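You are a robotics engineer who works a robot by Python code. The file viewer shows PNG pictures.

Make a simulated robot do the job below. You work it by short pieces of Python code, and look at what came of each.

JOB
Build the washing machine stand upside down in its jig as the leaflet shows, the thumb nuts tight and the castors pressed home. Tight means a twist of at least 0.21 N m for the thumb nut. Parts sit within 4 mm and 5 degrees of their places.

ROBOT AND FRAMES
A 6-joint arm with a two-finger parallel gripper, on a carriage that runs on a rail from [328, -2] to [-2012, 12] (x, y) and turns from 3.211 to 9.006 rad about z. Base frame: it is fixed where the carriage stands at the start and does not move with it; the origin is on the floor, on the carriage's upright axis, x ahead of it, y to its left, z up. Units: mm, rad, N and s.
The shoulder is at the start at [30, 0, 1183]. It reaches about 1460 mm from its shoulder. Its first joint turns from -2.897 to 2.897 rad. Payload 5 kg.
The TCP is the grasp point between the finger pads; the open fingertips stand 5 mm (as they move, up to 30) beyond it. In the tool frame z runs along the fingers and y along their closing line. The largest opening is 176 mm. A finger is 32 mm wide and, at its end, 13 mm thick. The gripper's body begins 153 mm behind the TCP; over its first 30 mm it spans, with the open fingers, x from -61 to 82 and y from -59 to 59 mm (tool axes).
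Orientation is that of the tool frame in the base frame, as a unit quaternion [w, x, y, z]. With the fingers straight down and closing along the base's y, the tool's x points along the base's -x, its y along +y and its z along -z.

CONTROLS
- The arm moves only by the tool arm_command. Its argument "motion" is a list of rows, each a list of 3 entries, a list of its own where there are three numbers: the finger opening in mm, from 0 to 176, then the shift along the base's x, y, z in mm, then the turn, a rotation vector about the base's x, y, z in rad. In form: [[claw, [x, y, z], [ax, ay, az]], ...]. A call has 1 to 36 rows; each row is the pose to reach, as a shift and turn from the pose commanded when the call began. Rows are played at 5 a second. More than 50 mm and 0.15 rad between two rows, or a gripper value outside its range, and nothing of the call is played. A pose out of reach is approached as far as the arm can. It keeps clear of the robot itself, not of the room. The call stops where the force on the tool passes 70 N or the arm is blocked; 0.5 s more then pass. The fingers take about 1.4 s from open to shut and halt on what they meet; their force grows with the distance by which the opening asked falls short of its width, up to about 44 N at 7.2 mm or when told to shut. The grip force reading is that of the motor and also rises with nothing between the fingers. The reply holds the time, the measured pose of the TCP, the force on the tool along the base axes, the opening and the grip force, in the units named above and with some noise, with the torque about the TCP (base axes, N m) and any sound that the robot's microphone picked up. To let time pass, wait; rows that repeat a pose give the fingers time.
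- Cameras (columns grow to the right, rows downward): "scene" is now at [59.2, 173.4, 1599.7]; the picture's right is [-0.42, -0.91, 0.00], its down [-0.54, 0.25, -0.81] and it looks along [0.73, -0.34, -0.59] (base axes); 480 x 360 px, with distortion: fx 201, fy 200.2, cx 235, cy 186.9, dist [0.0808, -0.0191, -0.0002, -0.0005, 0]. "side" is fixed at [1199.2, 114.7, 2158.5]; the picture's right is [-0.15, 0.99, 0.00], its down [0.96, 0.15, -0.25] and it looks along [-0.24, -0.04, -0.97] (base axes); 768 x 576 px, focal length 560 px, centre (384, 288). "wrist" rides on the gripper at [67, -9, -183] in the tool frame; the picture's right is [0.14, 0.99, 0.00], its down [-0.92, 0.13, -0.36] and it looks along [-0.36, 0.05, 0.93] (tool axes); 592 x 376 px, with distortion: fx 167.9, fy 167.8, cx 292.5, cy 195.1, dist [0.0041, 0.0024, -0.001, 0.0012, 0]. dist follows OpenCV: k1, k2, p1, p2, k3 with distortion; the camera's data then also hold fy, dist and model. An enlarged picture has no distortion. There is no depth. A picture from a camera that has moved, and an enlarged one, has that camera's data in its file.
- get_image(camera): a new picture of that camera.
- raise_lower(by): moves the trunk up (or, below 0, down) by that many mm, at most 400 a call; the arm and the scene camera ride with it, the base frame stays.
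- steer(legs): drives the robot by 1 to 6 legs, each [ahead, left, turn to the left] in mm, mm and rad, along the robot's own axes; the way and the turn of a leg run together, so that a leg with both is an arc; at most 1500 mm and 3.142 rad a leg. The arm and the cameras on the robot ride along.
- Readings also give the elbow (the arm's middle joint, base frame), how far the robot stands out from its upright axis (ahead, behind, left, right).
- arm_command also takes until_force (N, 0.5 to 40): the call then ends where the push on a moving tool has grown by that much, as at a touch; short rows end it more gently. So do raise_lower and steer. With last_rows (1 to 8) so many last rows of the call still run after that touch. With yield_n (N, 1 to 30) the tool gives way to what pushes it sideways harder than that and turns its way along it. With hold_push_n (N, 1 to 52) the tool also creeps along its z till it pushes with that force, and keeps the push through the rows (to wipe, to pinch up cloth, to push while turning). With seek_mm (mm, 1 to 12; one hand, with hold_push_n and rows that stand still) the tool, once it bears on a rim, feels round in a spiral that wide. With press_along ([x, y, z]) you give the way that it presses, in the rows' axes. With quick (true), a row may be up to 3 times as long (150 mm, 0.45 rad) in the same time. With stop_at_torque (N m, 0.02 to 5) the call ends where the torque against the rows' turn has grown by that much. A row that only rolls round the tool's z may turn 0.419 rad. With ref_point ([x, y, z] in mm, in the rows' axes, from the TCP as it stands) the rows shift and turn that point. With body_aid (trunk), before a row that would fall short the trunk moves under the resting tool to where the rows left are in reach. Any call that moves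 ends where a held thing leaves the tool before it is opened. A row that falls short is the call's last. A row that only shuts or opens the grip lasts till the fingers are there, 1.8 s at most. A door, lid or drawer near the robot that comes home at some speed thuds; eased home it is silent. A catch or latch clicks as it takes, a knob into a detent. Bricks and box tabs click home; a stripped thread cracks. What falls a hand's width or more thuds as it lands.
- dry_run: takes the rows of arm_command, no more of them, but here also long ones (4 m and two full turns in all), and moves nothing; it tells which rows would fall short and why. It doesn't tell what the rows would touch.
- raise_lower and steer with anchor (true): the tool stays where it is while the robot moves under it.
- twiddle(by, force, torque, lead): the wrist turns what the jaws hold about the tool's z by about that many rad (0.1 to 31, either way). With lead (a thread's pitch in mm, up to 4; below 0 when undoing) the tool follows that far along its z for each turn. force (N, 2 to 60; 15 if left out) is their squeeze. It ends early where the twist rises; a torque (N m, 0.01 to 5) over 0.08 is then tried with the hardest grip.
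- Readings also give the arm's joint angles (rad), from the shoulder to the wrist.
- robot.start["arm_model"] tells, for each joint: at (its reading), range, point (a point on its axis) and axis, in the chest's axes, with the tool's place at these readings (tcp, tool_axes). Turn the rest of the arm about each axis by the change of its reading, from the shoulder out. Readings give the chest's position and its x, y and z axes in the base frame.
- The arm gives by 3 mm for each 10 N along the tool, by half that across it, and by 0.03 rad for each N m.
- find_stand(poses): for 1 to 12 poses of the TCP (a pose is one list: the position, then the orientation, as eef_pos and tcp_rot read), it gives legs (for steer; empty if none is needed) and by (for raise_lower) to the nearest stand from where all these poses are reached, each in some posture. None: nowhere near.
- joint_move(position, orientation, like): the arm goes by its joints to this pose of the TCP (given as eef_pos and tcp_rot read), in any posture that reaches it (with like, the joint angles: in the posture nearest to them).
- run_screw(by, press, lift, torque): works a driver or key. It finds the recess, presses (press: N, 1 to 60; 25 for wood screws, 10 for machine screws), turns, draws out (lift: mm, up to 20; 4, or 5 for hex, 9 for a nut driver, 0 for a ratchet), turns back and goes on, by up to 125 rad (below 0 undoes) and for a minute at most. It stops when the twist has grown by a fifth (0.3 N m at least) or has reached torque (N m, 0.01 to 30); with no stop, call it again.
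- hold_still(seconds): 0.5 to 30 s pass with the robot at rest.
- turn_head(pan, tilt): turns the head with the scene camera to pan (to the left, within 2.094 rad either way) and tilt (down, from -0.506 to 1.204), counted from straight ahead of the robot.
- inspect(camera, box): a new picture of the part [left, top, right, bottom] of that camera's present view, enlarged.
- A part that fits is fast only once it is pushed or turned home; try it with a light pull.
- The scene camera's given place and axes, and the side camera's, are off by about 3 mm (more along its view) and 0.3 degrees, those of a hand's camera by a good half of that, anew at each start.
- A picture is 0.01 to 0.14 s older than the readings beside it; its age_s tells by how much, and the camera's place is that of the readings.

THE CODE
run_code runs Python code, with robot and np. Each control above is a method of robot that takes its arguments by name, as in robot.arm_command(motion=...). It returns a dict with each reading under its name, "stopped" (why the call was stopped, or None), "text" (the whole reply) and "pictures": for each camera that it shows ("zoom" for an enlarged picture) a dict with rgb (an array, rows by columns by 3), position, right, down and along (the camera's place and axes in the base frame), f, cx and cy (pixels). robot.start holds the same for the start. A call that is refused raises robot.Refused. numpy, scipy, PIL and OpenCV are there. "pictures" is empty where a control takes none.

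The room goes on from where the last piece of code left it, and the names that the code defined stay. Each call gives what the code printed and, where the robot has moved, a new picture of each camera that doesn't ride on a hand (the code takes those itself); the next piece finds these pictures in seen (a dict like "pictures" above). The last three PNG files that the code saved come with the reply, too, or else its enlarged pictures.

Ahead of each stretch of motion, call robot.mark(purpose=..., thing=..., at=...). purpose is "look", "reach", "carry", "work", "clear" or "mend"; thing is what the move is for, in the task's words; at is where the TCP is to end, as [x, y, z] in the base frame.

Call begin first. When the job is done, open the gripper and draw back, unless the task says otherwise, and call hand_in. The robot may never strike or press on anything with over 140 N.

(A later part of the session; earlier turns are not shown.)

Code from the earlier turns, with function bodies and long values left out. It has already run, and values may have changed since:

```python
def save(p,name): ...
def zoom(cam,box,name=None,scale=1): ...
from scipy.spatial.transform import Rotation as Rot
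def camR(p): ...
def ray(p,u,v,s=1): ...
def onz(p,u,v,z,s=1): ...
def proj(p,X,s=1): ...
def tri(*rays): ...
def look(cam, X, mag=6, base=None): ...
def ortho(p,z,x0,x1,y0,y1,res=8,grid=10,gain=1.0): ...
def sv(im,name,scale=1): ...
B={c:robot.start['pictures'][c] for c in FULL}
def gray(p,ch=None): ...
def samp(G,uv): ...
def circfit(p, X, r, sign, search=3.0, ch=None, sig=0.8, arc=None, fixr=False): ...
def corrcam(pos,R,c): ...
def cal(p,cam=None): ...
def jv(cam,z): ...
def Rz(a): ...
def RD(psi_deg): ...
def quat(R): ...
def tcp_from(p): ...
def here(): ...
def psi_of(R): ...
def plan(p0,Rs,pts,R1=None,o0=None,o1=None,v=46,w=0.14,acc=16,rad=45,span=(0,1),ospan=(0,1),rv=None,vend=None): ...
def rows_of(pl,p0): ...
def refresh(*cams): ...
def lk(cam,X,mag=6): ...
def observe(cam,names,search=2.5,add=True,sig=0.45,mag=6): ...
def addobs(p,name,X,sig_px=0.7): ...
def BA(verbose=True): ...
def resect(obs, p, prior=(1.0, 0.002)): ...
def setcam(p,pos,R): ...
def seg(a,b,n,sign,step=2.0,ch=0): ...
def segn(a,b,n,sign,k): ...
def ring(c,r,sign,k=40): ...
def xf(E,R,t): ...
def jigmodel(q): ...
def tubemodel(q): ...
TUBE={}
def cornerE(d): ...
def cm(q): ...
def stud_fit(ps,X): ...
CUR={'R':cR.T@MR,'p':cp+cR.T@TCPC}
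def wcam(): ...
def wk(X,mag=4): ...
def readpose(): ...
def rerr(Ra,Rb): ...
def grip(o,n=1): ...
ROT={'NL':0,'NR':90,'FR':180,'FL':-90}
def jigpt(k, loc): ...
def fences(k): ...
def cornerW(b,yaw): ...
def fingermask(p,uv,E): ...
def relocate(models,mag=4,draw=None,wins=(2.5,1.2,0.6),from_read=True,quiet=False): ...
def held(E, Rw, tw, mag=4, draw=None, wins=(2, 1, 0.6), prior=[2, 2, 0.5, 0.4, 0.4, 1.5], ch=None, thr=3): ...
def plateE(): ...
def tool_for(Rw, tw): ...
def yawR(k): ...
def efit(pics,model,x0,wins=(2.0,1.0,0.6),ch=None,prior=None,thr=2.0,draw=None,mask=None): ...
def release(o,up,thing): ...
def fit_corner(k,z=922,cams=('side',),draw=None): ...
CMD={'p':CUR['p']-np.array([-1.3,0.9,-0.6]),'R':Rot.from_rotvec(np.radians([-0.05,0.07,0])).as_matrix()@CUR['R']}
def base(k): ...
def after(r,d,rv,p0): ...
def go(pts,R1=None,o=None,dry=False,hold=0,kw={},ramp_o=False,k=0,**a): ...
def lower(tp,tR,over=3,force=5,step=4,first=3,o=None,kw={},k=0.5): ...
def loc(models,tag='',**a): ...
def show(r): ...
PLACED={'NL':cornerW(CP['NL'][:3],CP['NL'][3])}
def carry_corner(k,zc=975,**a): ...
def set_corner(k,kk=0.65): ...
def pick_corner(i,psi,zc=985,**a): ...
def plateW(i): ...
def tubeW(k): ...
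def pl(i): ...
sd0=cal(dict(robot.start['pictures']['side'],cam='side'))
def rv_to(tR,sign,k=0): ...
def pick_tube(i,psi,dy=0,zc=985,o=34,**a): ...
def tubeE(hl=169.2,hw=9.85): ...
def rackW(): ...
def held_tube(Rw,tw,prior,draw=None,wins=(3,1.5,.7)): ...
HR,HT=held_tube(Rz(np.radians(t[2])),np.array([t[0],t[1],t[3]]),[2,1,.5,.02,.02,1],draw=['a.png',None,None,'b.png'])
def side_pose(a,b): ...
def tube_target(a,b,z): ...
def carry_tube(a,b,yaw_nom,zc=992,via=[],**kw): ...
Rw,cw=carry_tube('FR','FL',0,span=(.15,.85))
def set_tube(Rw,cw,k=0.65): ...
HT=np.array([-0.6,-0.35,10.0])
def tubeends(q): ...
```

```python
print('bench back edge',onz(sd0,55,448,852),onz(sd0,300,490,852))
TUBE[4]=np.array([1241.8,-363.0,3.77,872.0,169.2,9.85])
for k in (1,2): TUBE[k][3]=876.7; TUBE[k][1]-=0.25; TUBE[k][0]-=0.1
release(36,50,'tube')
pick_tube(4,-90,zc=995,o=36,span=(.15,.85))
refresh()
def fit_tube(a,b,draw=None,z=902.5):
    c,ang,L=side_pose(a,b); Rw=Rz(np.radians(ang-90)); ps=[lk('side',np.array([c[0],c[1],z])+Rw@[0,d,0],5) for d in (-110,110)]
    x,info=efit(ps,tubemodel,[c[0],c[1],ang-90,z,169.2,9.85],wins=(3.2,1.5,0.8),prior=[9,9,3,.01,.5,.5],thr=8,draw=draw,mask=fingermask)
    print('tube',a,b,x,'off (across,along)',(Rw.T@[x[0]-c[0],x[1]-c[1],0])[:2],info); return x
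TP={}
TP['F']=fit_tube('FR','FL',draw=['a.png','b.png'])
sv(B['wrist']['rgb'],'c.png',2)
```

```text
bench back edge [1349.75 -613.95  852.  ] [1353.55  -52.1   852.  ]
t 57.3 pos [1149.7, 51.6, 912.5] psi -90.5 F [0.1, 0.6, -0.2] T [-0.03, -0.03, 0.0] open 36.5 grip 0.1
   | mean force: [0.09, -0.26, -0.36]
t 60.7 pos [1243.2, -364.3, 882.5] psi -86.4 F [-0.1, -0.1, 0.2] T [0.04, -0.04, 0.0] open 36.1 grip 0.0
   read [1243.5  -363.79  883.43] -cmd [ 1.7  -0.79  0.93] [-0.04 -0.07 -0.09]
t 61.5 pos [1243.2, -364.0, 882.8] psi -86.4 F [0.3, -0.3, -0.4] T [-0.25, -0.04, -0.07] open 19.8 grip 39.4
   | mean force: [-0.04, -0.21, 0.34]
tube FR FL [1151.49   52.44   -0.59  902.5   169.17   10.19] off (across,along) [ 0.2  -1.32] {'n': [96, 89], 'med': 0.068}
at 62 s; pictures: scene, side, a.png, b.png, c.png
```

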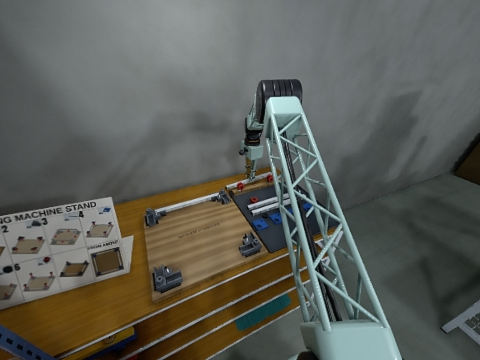

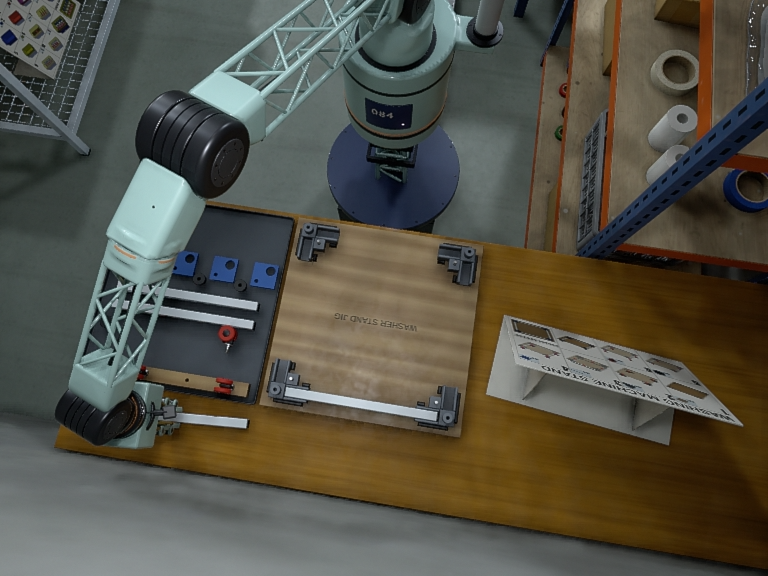

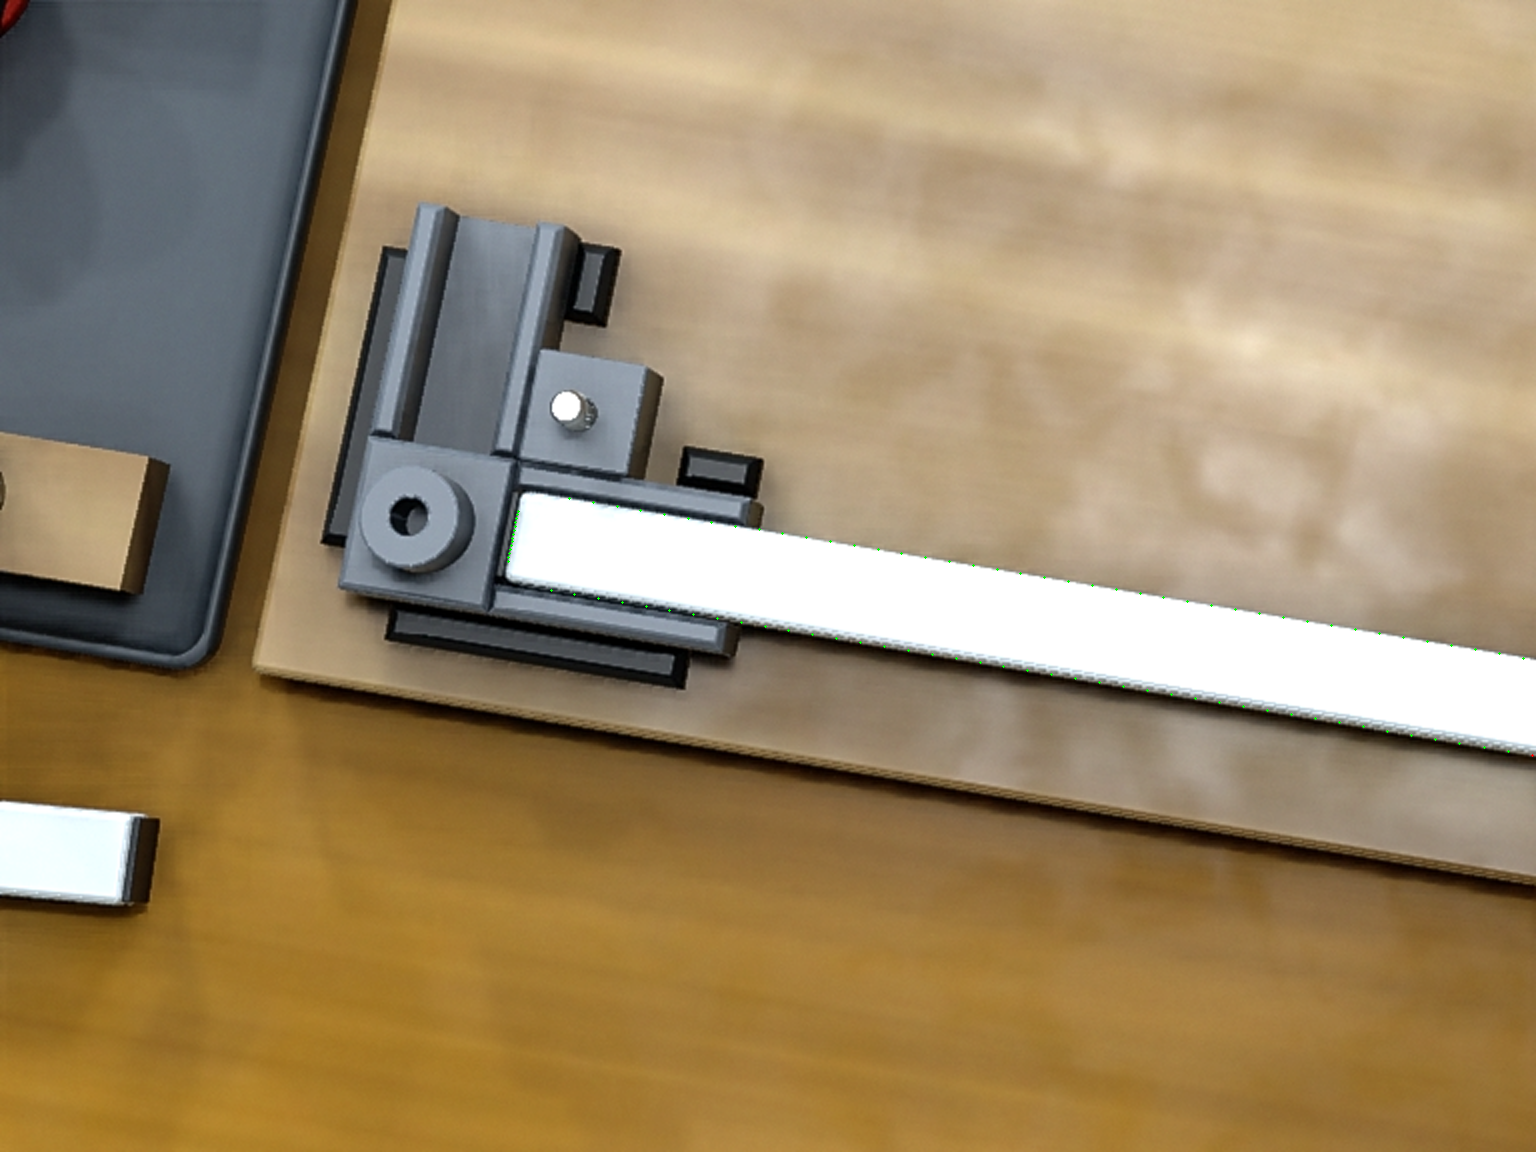

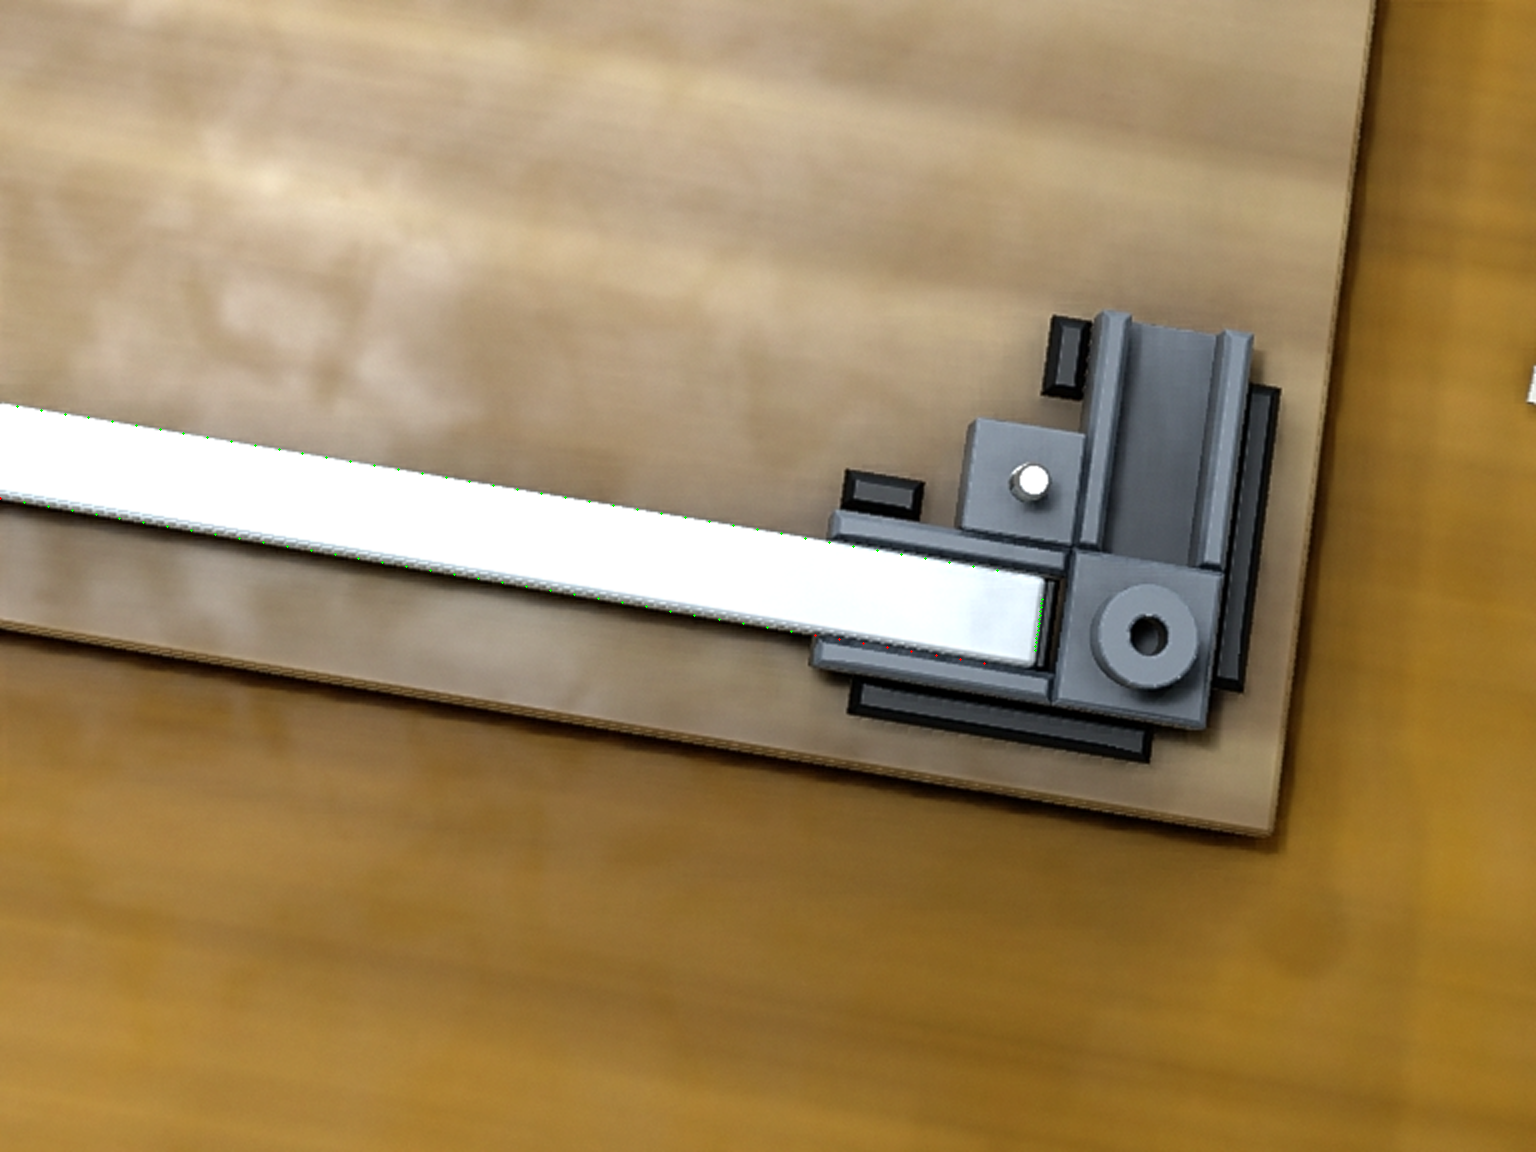

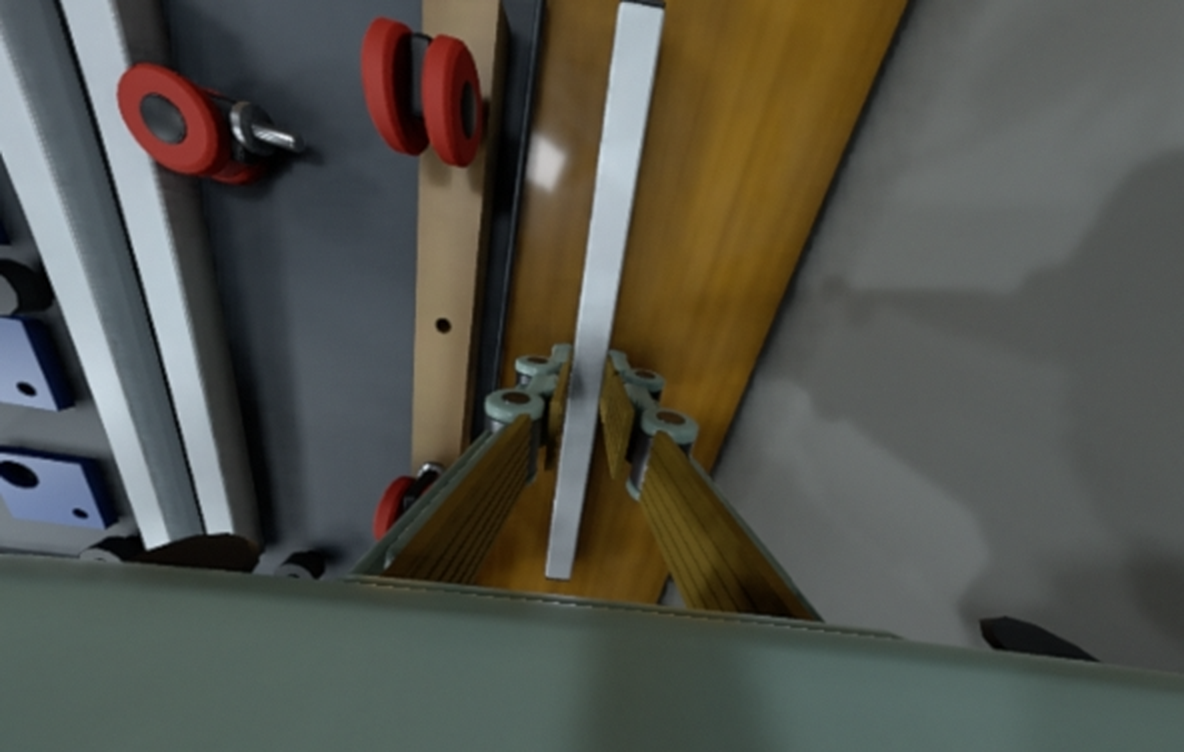

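```python
loc([rackW(),pl(2),pl(1),tubeW(2),tubeW(1)],'pick')
t=TUBE[4]
HR,HT=held_tube(Rz(np.radians(t[2])),np.array([t[0],t[1],t[3]]),[2,1,.5,.02,.02,1])
OBST=[([1140,-285,850],[1176,-235,935]),([1140,-485,850],[1176,-435,935]),([1140,-585,850],[1176,-535,935]),([1020,-300,850],[1086,-258,892])]
for k in ROT:
    b=jigpt(k,[0,0,0]); s=jigpt(k,[29,-29,0]); OBST+=[([b[0]-11,b[1]-11,850],[b[0]+11,b[1]+11,923.5]),([s[0]-4,s[1]-4,850],[s[0]+4,s[1]+4,922])]
def clearance(pts,R1,body,**a):
    p0,Rs=base(0); pl_=plan(p0,Rs,pts,R1,None,20,**a); P=np.array([p0]+[q[1] for q in pl_]); V=np.array([np.zeros(3)]+[q[2] for q in pl_]); out=[]
    for i in range(len(P)-1):
        m=1e9
        for f in (0.25,.5,.75,1):
            X=(P[i]+f*(P[i+1]-P[i]))+body@(Rot.from_rotvec(V[i]+f*(V[i+1]-V[i])).as_matrix()@Rs).T
            for lo,hi in OBST: m=min(m,np.linalg.norm(np.maximum(0,np.maximum(np.array(lo)-X,X-np.array(hi))),axis=1).min())
        out.append(round(m))
    return out
def tubebody(): return HT+np.array([[a,b,-20] for a in(-10,10) for b in np.linspace(-171,171,60)])@HR.T
def carry_tube(a,b,yaw_nom,zc=992,via=[],check=False,**kw):
    c,ang,L=side_pose(a,b); yaw=yaw_nom+((ang-90-yaw_nom+90)%180-90)
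    Rw=Rz(np.radians(yaw)); tp,tR=tool_for(Rw,np.array([c[0],c[1],927.0])); p0=CMD['p']
    pts=[[p0[0],p0[1],zc]]+via+[[tp[0],tp[1],zc],tp]
    cl=clearance(pts,tR,tubebody(),**kw); print('clearance',cl,'psi',psi_of(tR))
    assert min(cl[2:])>=5
    if check: return
    robot.mark(purpose='carry',thing='tube',at=(tp-[0,0,24]).round().tolist())
    r=go(pts,tR,**kw)
    return Rw,np.array([c[0],c[1],902.5])
carry_tube('NR','FR',90,zc=1000,span=(.17,.85),check=True)
```

```text
located [1243.29 -363.57  883.96] -aim [-0.21  0.22  0.52] [-0.01 -0.1  -0.08] -read [-0.21  0.22  0.52] [-0.01 -0.1  -0.08] {'n': [30, 90, 45, 43], 'med': 0.105}
   located - cmd [ 1.49 -0.57  1.46] [-0.05 -0.17 -0.17]
tube: change [ 1.14  0.15  0.68  0.   -0.   -0.09] {'n': [45, 49, 31, 36], 'med': 0.162} world [1242.94 -362.85  872.68] axis [-0.0642, 0.9979, 0.0] tool [ 0.75 -0.33 11.27] [1.0, -0.0013, -0.0011]
clearance [47, 47, 47, 30, 29, 34, 34, 34, 34, 34, 34, 34, 34, 42, 20, 7, 8] psi -0.3705287774141122
at 62 s; pictures: 374_zoom.png, 375_zoom.png, 376_zoom.png
```

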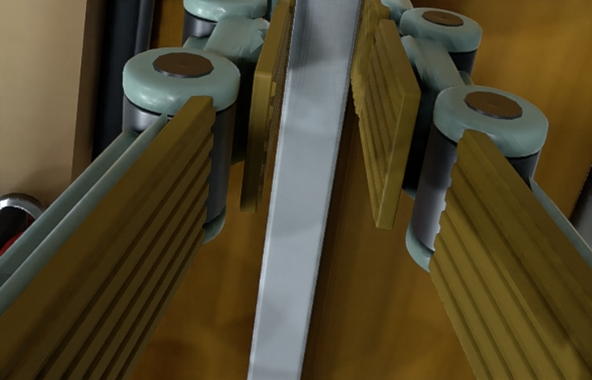

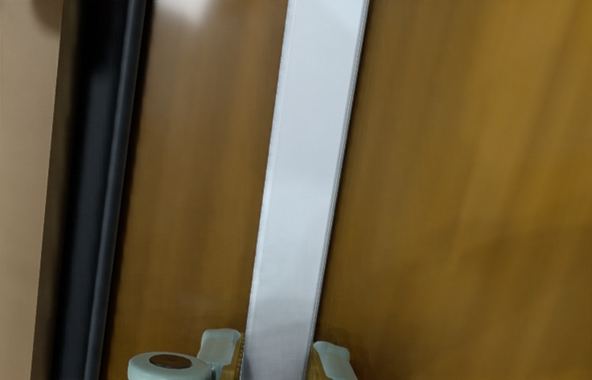

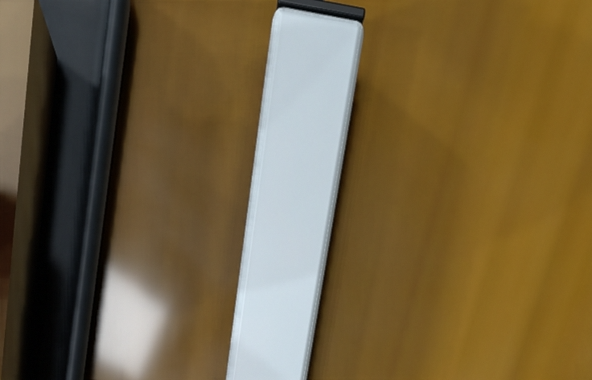

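```python
Rw,cw=carry_tube('NR','FR',90,zc=1000,span=(.17,.82))
loc([PLACED['FR'],PLACED['NR'],fences('FR'),fences('NR'),pl(4)],'hover')
h=held_tube(CUR['R']@HR,CUR['p']+CUR['R']@HT,[1,1,.3,.02,.5,1]); print('target',cw,Rw[:,1].round(4).tolist())
sv(B['wrist']['rgb'],'c.png',1.5)
```

```text
clearance [47, 47, 47, 32, 29, 33, 34, 34, 34, 34, 34, 34, 34, 34, 41, 18, 7, 8] psi -0.3705287774141122
t 65.6 pos [958.6, -136.6, 937.6] psi -0.5 F [-0.2, 0.2, -1.9] T [0.0, -0.03, 0.0] open 19.8 grip 38.9
   read [ 958.83 -135.55  937.65] -cmd [-1.55 -0.59 -0.63] [ 0.12  0.03 -0.1 ]
located [ 959.71 -135.63  936.98] -aim [ 0.89 -0.08 -0.67] [ 0.02  0.   -0.04] -read [ 0.89 -0.08 -0.67] [ 0.02  0.   -0.04] {'n': [168, 132, 174, 134, 59], 'med': 0.18}
   located - cmd [-0.66 -0.66 -1.3 ] [ 0.14  0.04 -0.14]
tube: change [ 0.45 -0.06  0.21  0.    0.26 -0.09] {'n': [50, 46, 34, 36], 'med': 0.102} world [ 959.41 -135.96  925.92] axis [-0.9999, 0.0091, 0.0053] tool [ 0.3  -0.39 11.06] [1.0, 0.0002, -0.0057]
target [ 959.63 -135.26  902.5 ] [-1.0, 0.0051, 0.0]
at 66 s; pictures: scene, side, c.png
```

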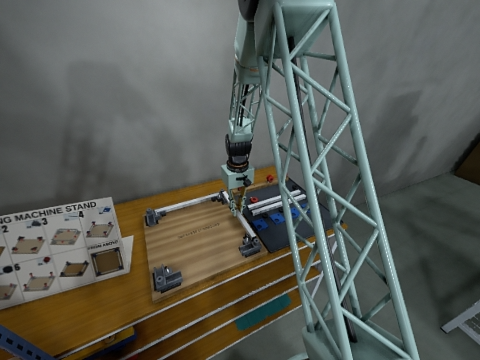

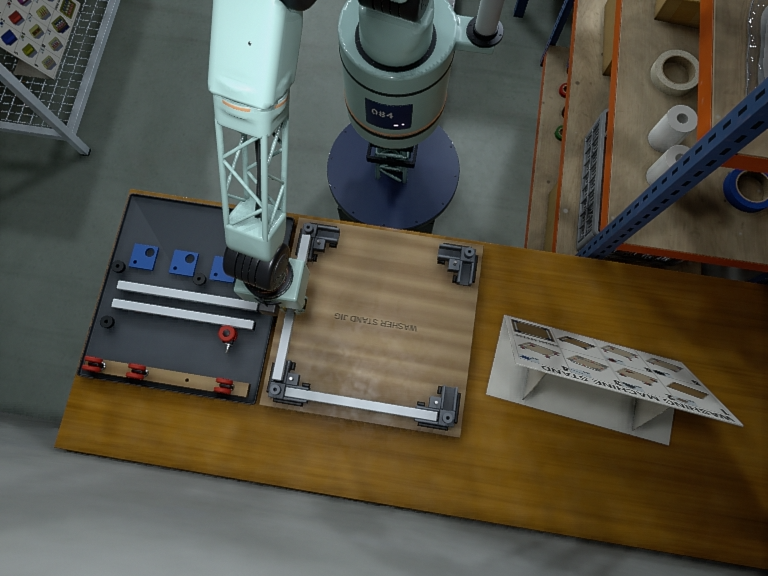

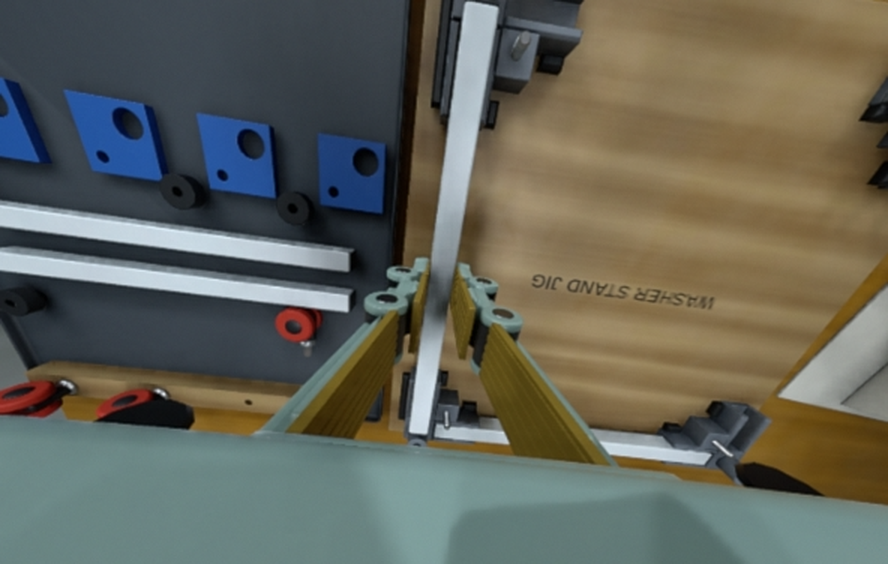

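```python
HR,HT=h[0],(HT+h[1])/2
r=set_tube(Rw,cw,0.5)
loc([PLACED['FR'],PLACED['NR'],fences('FR'),fences('NR'),pl(4)],'down')
h=held_tube(CUR['R']@HR,CUR['p']+CUR['R']@HT,[1,1,.3,.02,.5,1]); tw=CUR['p']+CUR['R']@h[1]; print('off',tw-cw)
if r['stopped'] and abs(tw[2]-cw[2])<2 and np.linalg.norm((tw-cw)[:2])<2.5:
    release(34,50,'tube')
    pick_tube(2,-90,zc=985,o=34,span=(.15,.85))
    refresh()
    TP['R']=fit_tube('NR','FR')
    loc([rackW(),pl(2),pl(1),pl(3),tubeW(1)],'pick')
    t=TUBE[2]
    HR,HT=held_tube(Rz(np.radians(t[2])),np.array([t[0],t[1],t[3]]),[2,1,.5,.02,.02,1])
    sv(B['wrist']['rgb'],'c.png',1.5)
```

```text
t 67.6 pos [959.6, -135.4, 915.1] psi 0.0 F [0.2, 0.4, -1.1] T [0.01, -0.34, 0.05] open 19.8 grip 39.2
   | stopped in row 6: the force on the tool changed by as much as was asked; the commanded pose now lies on the row's line, as far along as the tool got
   read [ 960.07 -134.06  914.89] -cmd [-0.36  0.55  4.57] [0.07 0.13 0.23]
   - expected [-0.03  0.88  1.22]
located [ 960.86 -134.99  913.7 ] -aim [ 0.79 -0.94 -1.19] [ 0.04  0.04 -0.15] -read [ 0.79 -0.94 -1.19] [ 0.04  0.04 -0.15] {'n': [136, 130, 50, 56], 'med': 0.232}
   located - cmd [ 0.43 -0.39 -1.19] [0.12 0.18 0.08]
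tube: change [ 0.32  0.01  0.14  0.    0.14 -0.04] {'n': [50, 41, 35, 36], 'med': 0.103} world [ 960.69 -135.3   902.67] axis [-1.0, 0.0032, 0.0053] tool [ 0.2  -0.35 11.03] [1.0, 0.0009, -0.0082]
off [ 1.06 -0.04  0.17]
t 68.1 pos [959.6, -135.4, 915.2] psi 0.0 F [-1.2, -0.3, -0.3] T [0.02, 0.01, 0.03] open 34.6 grip 0.0
   | mean force: [-0.3, -0.38, -0.17]
t 72.0 pos [1011.6, -394.7, 884.6] psi -90.5 F [2.5, -1.4, 2.2] T [-0.07, 0.06, 0.04] open 34.1 grip 0.1
   read [1012.46 -394.5   885.17] -cmd [ 2.84  0.63 -2.03] [ 0.02  0.22 -0.1 ]
t 72.7 pos [1010.9, -395.7, 884.5] psi -90.5 F [-0.9, 1.0, -0.8] T [-0.42, 0.1, 0.03] open 19.9 grip 40.3
   | mean force: [0.54, 0.37, 0.95]
tube NR FR [ 960.1  -134.75  -90.09  902.5   169.07    9.82] off (across,along) [-0.51  0.46] {'n': [83, 83], 'med': 0.101}
located [1010.53 -395.03  884.61] -aim [-1.93 -0.53 -0.57] [ 0.04 -0.2  -0.1 ] -read [-1.93 -0.53 -0.57] [ 0.04 -0.2  -0.1 ] {'n': [24, 68, 64, 72, 63], 'med': 0.157}
   located - cmd [ 0.92  0.1  -2.59] [ 0.06  0.01 -0.21]
tube: change [ 0.56 -0.2  -0.07  0.   -0.   -0.17] {'n': [50, 55, 34, 36], 'med': 0.15} world [1010.18 -395.32  876.63] axis [0.01, 1.0, 0.0] tool [-0.31 -0.35  7.97] [1.0, -0.0007, 0.001]
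at 73 s; pictures: scene, side, c.png
```

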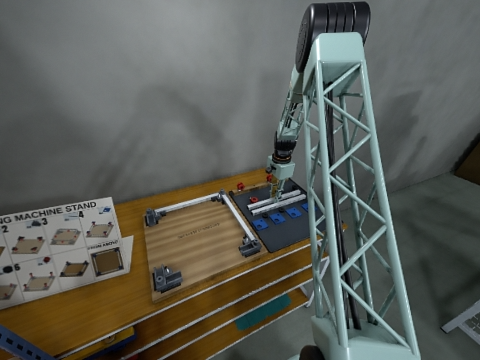

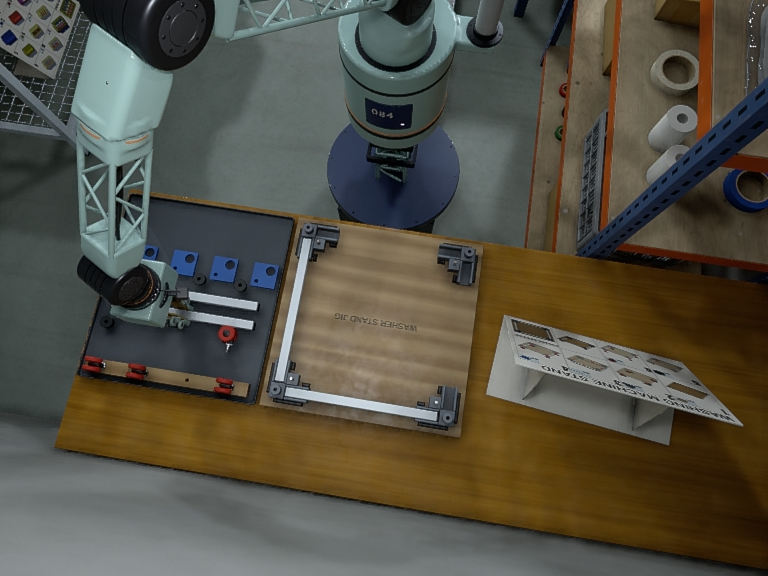

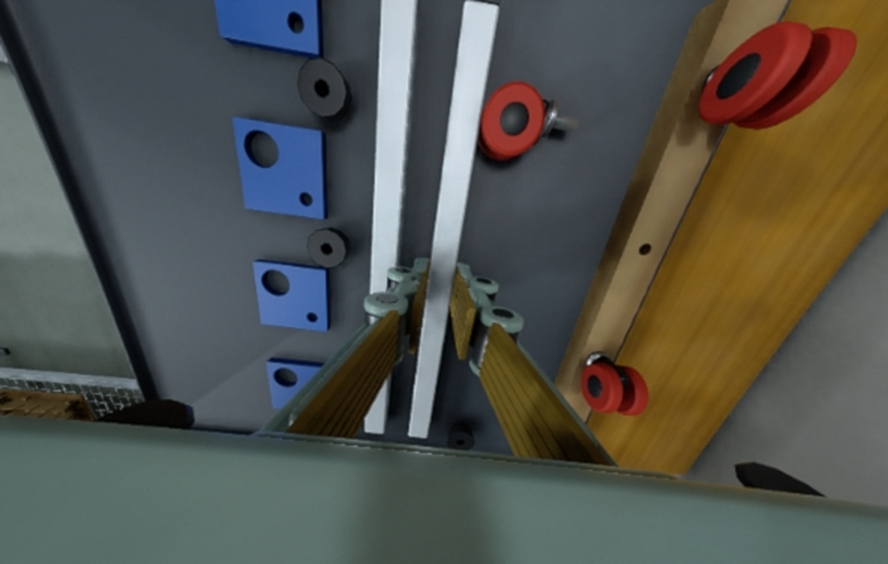

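```python
CMD['p'][2]-=1.2
def carry_tube2(a,b,yaw_nom,zc,away,**kw):
    c,ang,L=side_pose(a,b); yaw=yaw_nom+((ang-90-yaw_nom+90)%180-90)
    Rw=Rz(np.radians(yaw)); tp,tR=tool_for(Rw,np.array([c[0],c[1],927.0])); p0=CMD['p']
    pts=[p0+[away,0,5],[p0[0]+away*2,p0[1],zc],[tp[0],tp[1],zc],tp]
    cl=clearance(pts,tR,tubebody(),**kw); print('clearance',cl,'psi',psi_of(tR)); assert min(cl[3:])>=5
    robot.mark(purpose='carry',thing='tube',at=(tp-[0,0,24]).round().tolist())
    go(pts,tR,**kw); return Rw,np.array([c[0],c[1],902.5])
Rw,cw=carry_tube2('NL','FL',90,992,-2.5,span=(.15,.85))
loc([PLACED['FL'],PLACED['NL'],fences('FL'),fences('NL')],'hover')
h=held_tube(CUR['R']@HR,CUR['p']+CUR['R']@HT,[1,1,.3,.02,.5,1]); print('target',cw,Rw[:,1].round(4).tolist())
sv(B['wrist']['rgb'],'c.png',1.5)
```

```text
clearance [0, 2, 13, 50, 71, 72, 72, 72, 52, 44, 44, 42, 43, 83, 80, 57, 40, 20, 8, 8] psi -0.5102430636650658
t 77.3 pos [962.6, 242.9, 934.8] psi -0.6 F [0.0, 0.6, -2.9] T [0.01, 0.02, 0.0] open 19.9 grip 39.6
   read [963.11 244.3  935.85] -cmd [ 1.15 -1.35  0.88] [ 0.11 -0.04 -0.  ]
located [963.38 244.   934.53] -aim [ 0.27 -0.3  -1.32] [-0.02  0.03 -0.03] -read [ 0.27 -0.3  -1.32] [-0.02  0.03 -0.03] {'n': [128, 140, 126, 142], 'med': 0.189}
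   located - cmd [ 1.42 -1.65 -0.44] [ 0.08 -0.01 -0.03]
tube: change [ 0.41 -0.    0.2   0.    0.3  -0.08] {'n': [50, 45, 33, 36], 'med': 0.105} world [964.08 243.66 926.75] axis [-0.9999, 0.01, 0.0051] tool [-0.71 -0.35  7.78] [1.0, 0.0006, -0.0043]
target [962.25 245.3  902.5 ] [-1.0, 0.0082, 0.0]
at 77 s; pictures: scene, side, c.png
```

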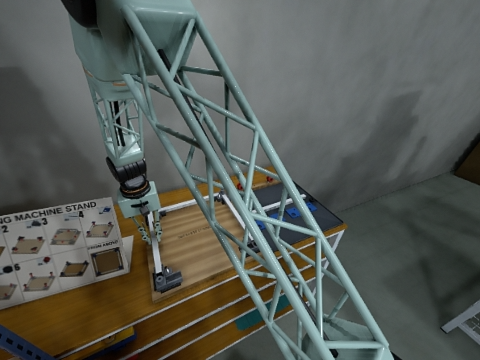

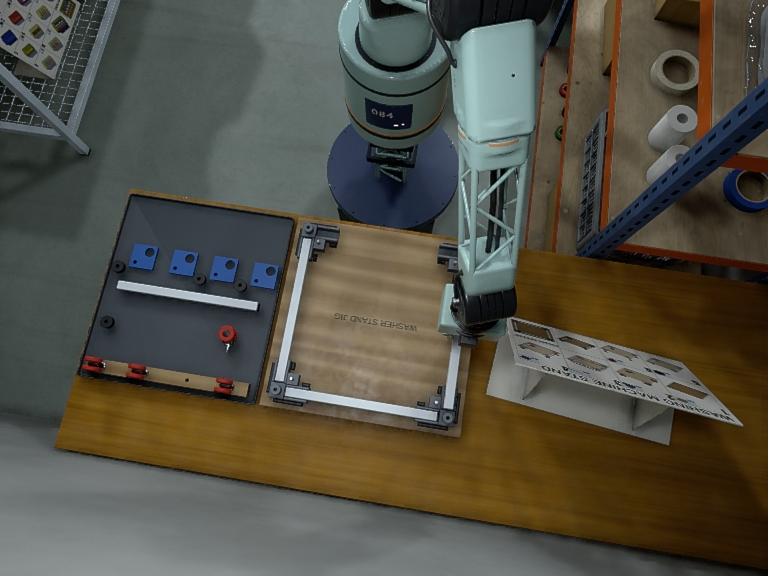

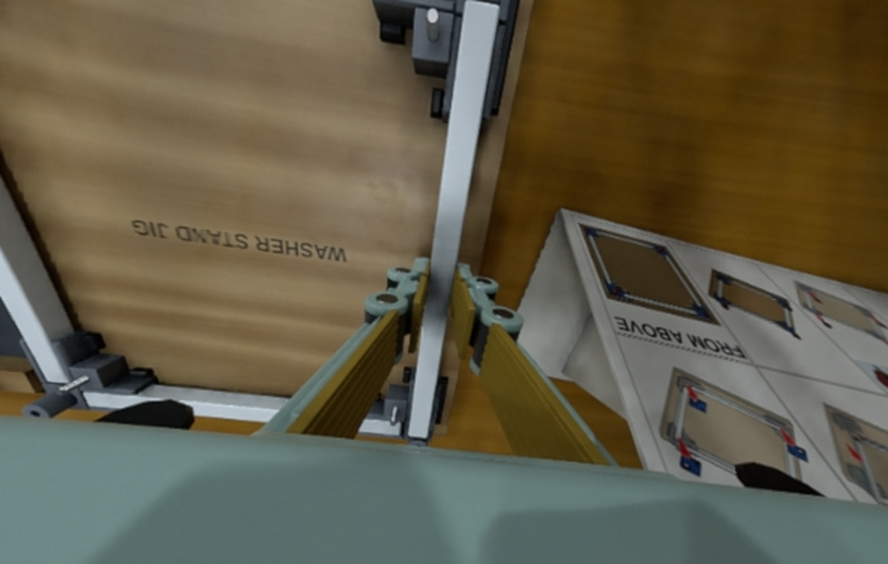

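```python
pz=zoom('wrist',[380,140,490,225]); im=np.clip(pz['rgb']*1.7,0,255).astype(np.uint8); sv(im,'a.png',2)
pz2=zoom('wrist',[465,170,592,260]); sv(np.clip(pz2['rgb']*1.7,0,255).astype(np.uint8)[::-1,::-1],'b.png',2)
HR,HT=h[0],(HT+h[1])/2
r=set_tube(Rw,cw,0.65)
loc([PLACED['FL'],PLACED['NL'],fences('FL'),fences('NL')],'down')
if r['stopped']: CMD['p'][2]=CUR['p'][2]
h=held_tube(CUR['R']@HR,CUR['p']+CUR['R']@HT,[1,1,.3,.02,.5,1]); tw=CUR['p']+CUR['R']@h[1]; print('off',tw-cw)
```

```text
t 79.2 pos [961.8, 245.2, 909.5] psi -0.5 F [-0.8, -0.3, -1.1] T [0.03, -0.12, 0.01] open 19.9 grip 39.5
   | stopped in row 7: the force on the tool changed by as much as was asked; the commanded pose now lies on the row's line, as far along as the tool got
   read [961.11 246.68 910.48] -cmd [ 0.33 -0.05  3.81] [-0.01  0.28 -0.02]
   - expected [-0.6   1.02  0.1 ]
located [962.47 246.06 911.06] -aim [ 1.35 -0.62  0.58] [ 0.04 -0.   -0.01] -read [ 1.35 -0.62  0.58] [ 0.04 -0.   -0.01] {'n': [106, 114], 'med': 0.187}
   located - cmd [ 1.68 -0.67  0.58] [ 0.03  0.28 -0.03]
tube: change [ 0.33 -0.02  0.15  0.    0.05  0.  ] {'n': [50, 45, 32, 36], 'med': 0.091} world [963.3  245.69 903.33] axis [-0.9999, 0.0083, 0.0058] tool [-0.84 -0.36  7.73] [1.0, 0.0006, -0.0052]
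off [1.05 0.38 0.83]
at 79 s; pictures: scene, side, a.png, b.png
```

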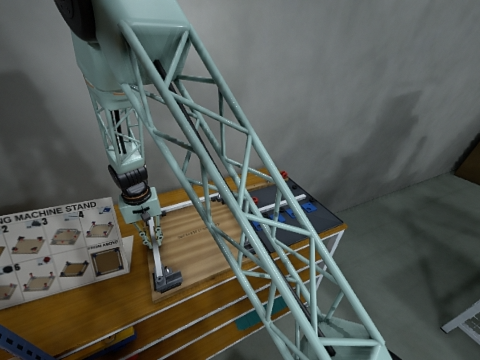

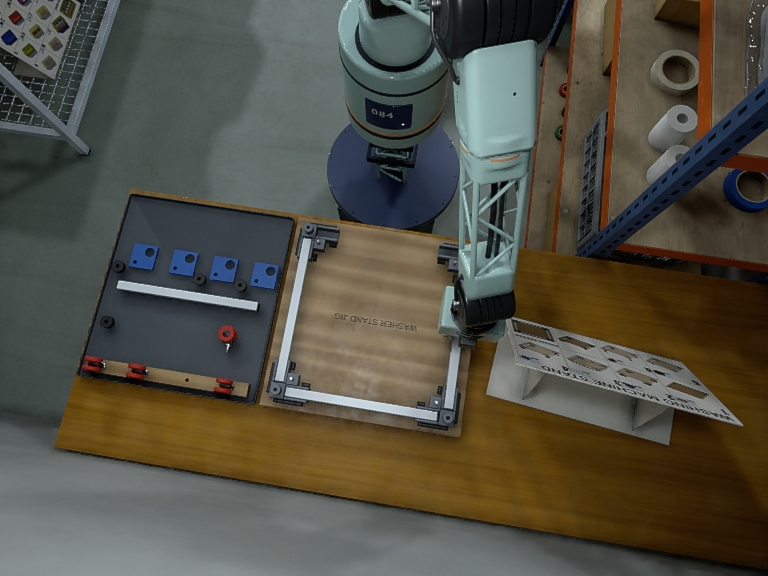

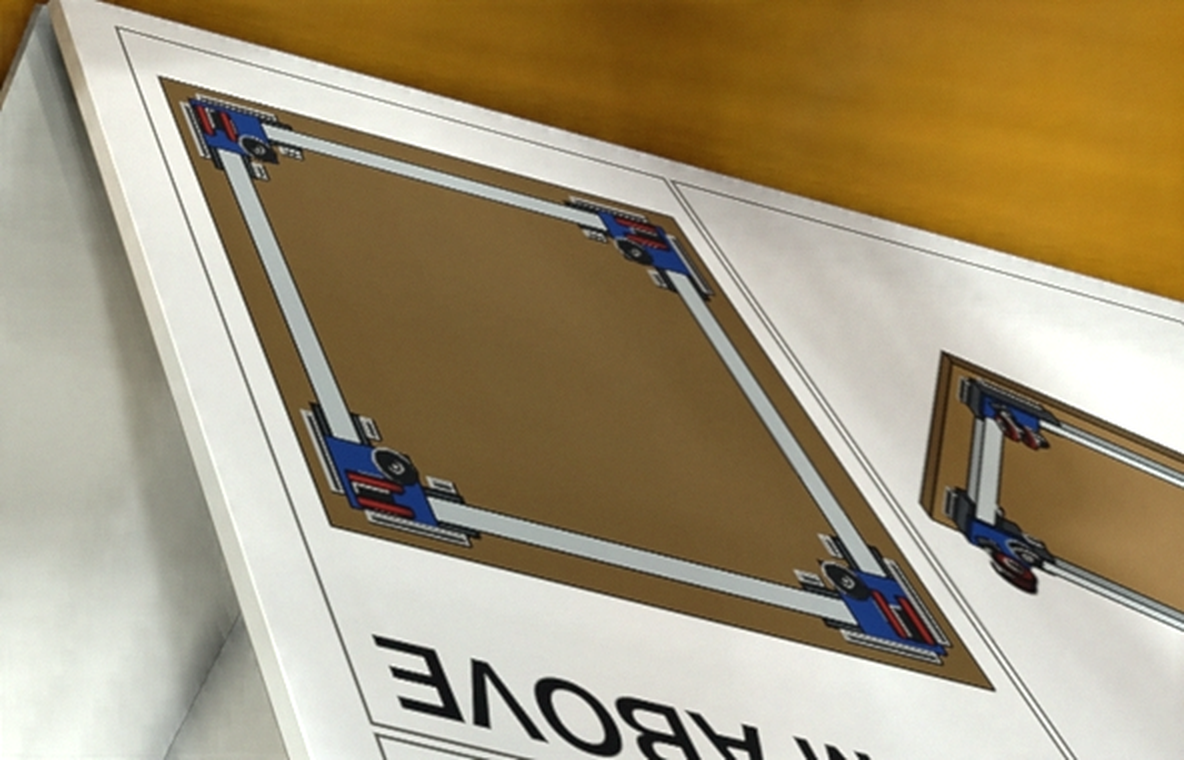

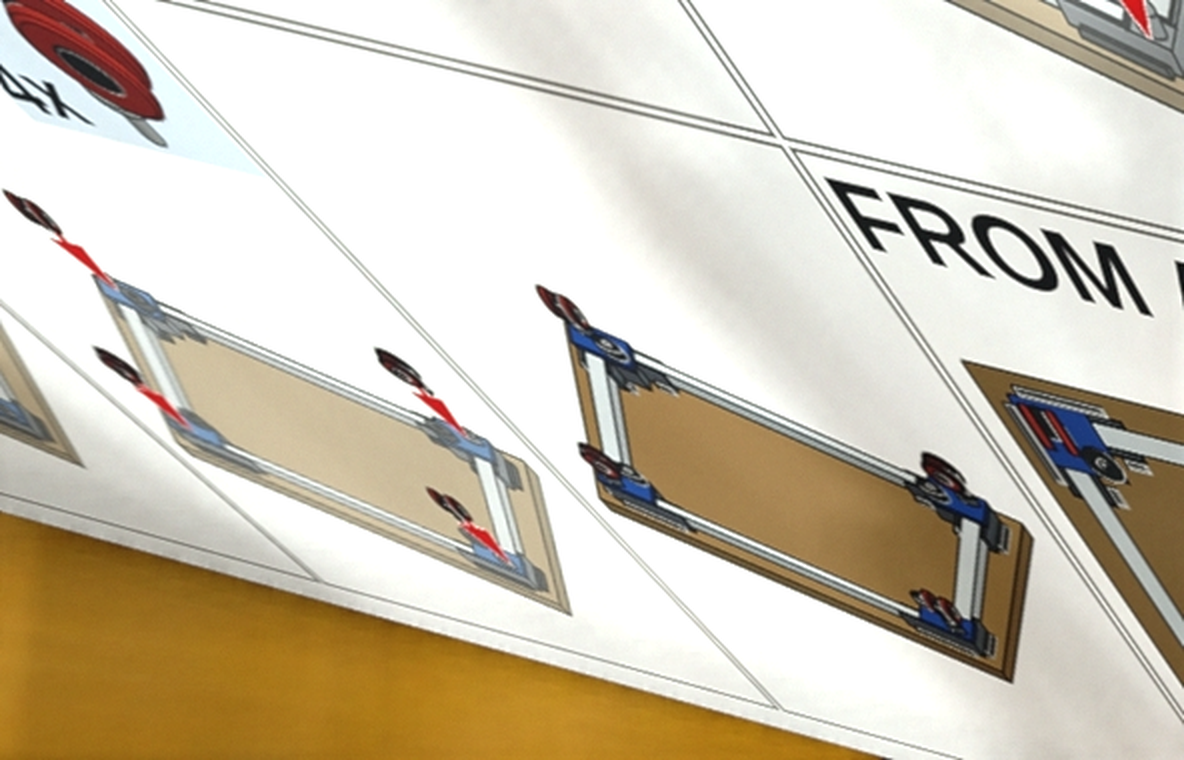

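```python
CMD['p'][0]+=0.8
release(34,50,'tube')
pick_tube(1,-90,dy=-18,zc=988,o=34,span=(.2,.88))
refresh()
TP['L']=fit_tube('NL','FL')
loc([rackW(),pl(2),pl(1),pl(3)],'pick')
t=TUBE[1]
HR,HT=held_tube(Rz(np.radians(t[2])),np.array([t[0],t[1],t[3]]),[2,1,.3,.02,.02,1])
sv(B['wrist']['rgb'],'c.png',1.5)
c,ang,L=side_pose('NR','NL'); tp,tR=tool_for(Rz(np.radians(ang-90)),np.array([c[0],c[1],927.0])); p0=CMD['p']
go([[p0[0],p0[1],985],[tp[0],tp[1],985],tp,tp-[0,0,28]],tR,dry=True)
```

```text
t 79.8 pos [961.8, 245.3, 909.4] psi -0.5 F [0.5, -0.1, -0.1] T [0.0, 0.02, 0.02] open 33.8 grip 0.0
   | mean force: [-0.13, -0.17, -0.09]
t 84.3 pos [962.6, -414.0, 886.1] psi -90.6 F [0.8, -1.0, -0.2] T [0.0, 0.03, 0.01] open 33.8 grip 0.1
   read [ 963.28 -414.15  886.77] -cmd [-1.24 -1.34 -0.43] [-0.2   0.03 -0.16]
t 85.0 pos [962.3, -413.8, 886.3] psi -90.6 F [-0.7, 0.5, -0.2] T [-0.08, 0.01, 0.02] open 20.2 grip 39.6
   | mean force: [-0.23, 0.12, 0.39]
tube NL FL [962.18 245.15 -90.44 902.5  169.07  10.69] off (across,along) [ 0.16 -0.08] {'n': [81, 78], 'med': 0.103}
located [ 962.97 -413.82  886.24] -aim [-0.31  0.33 -0.52] [0.01 0.01 0.01] -read [-0.31  0.33 -0.52] [0.01 0.01 0.01] {'n': [20, 41, 9, 56], 'med': 0.178}
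   located - cmd [-1.55 -1.02 -0.96] [-0.19  0.04 -0.16]
tube: change [-1.83  0.93  0.44 -0.   -0.   -0.22] {'n': [48, 51, 33, 26], 'med': 0.104} world [ 962.81 -393.88  877.14] axis [0.0109, 0.9999, -0.0] tool [19.97 -0.34  9.03] [1.0, 0.0011, -0.0034]
17 every row is in reach
at 85 s; pictures: scene, side, c.png
```

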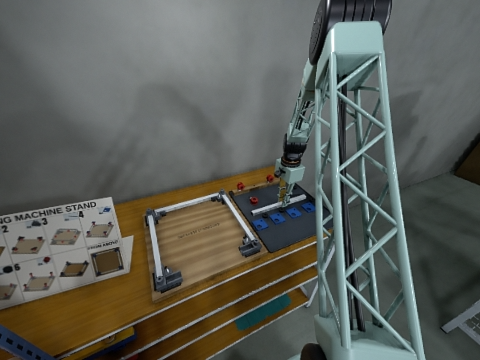

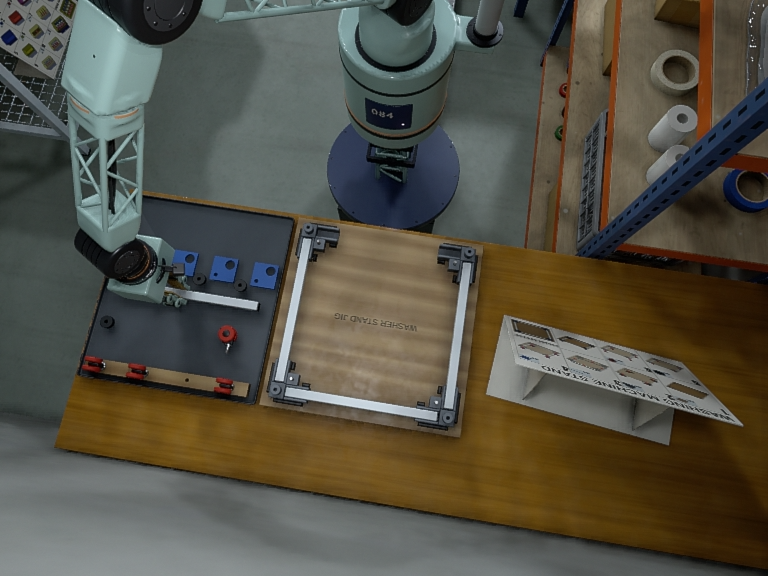

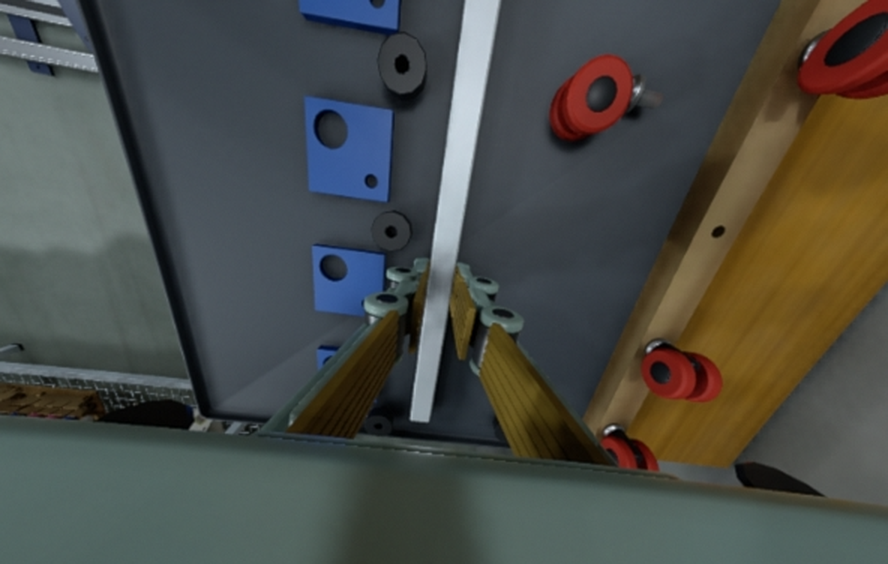

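```python
HT=np.array([19.2,-0.34,9.5]); CMD['p'][0]-=0.4
Rw,cw=carry_tube('NR','NL',0,zc=990,span=(.15,.85))
loc([PLACED['NR'],PLACED['NL'],fences('NR'),fences('NL')],'hover')
h=held_tube(CUR['R']@HR,CUR['p']+CUR['R']@HT,[1,.4,.2,.3,.02,1]); print('target',cw,Rw[:,1].round(4).tolist())
refresh('side')
x,info=efit([lk('side',cw+[0,d,24],5) for d in (-110,110)],tubemodel,[cw[0],cw[1],-.4,(CUR['p']+CUR['R']@HT)[2],169.2,9.85],wins=(3,1.5,0.8),prior=[9,9,3,.01,.3,.3],thr=8,mask=fingermask); print(x,info)
```

```text
clearance [45, 45, 47, 70, 94, 108, 91, 75, 60, 48, 40, 38, 35, 18, 6, 8] psi -90.32740073238455
t 88.7 pos [770.6, 36.6, 937.7] psi -90.6 F [-0.1, -0.5, -2.8] T [-0.04, -0.04, -0.03] open 20.2 grip 39.3
   read [771.45  36.96 937.91] -cmd [ 0.63 -0.16  1.35] [-0.    0.02 -0.2 ]
located [771.12  36.4  936.68] -aim [-0.33 -0.55 -1.23] [ 0.05 -0.03 -0.02] -read [-0.33 -0.55 -1.23] [ 0.05 -0.03 -0.02] {'n': [202, 202], 'med': 0.163}
   located - cmd [ 0.3  -0.71  0.12] [ 0.04 -0.01 -0.21]
tube: change [-0.08  0.24  0.04 -0.   -0.    0.01] {'n': [48, 36, 28, 25], 'med': 0.093} world [770.88  55.82 927.17] axis [0.0104, 0.9999, 0.0007] tool [19.44 -0.42  9.46] [1.0, 0.0009, -0.0033]
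target [770.59  56.29 902.5 ] [0.0068, 1.0, 0.0]
[771.12  55.58  -0.68 927.13 169.24   9.08] {'n': [61, 73], 'med': 0.104}
at 89 s; pictures: scene, side, 470_zoom.png, 472_zoom.png, 473_zoom.png
```

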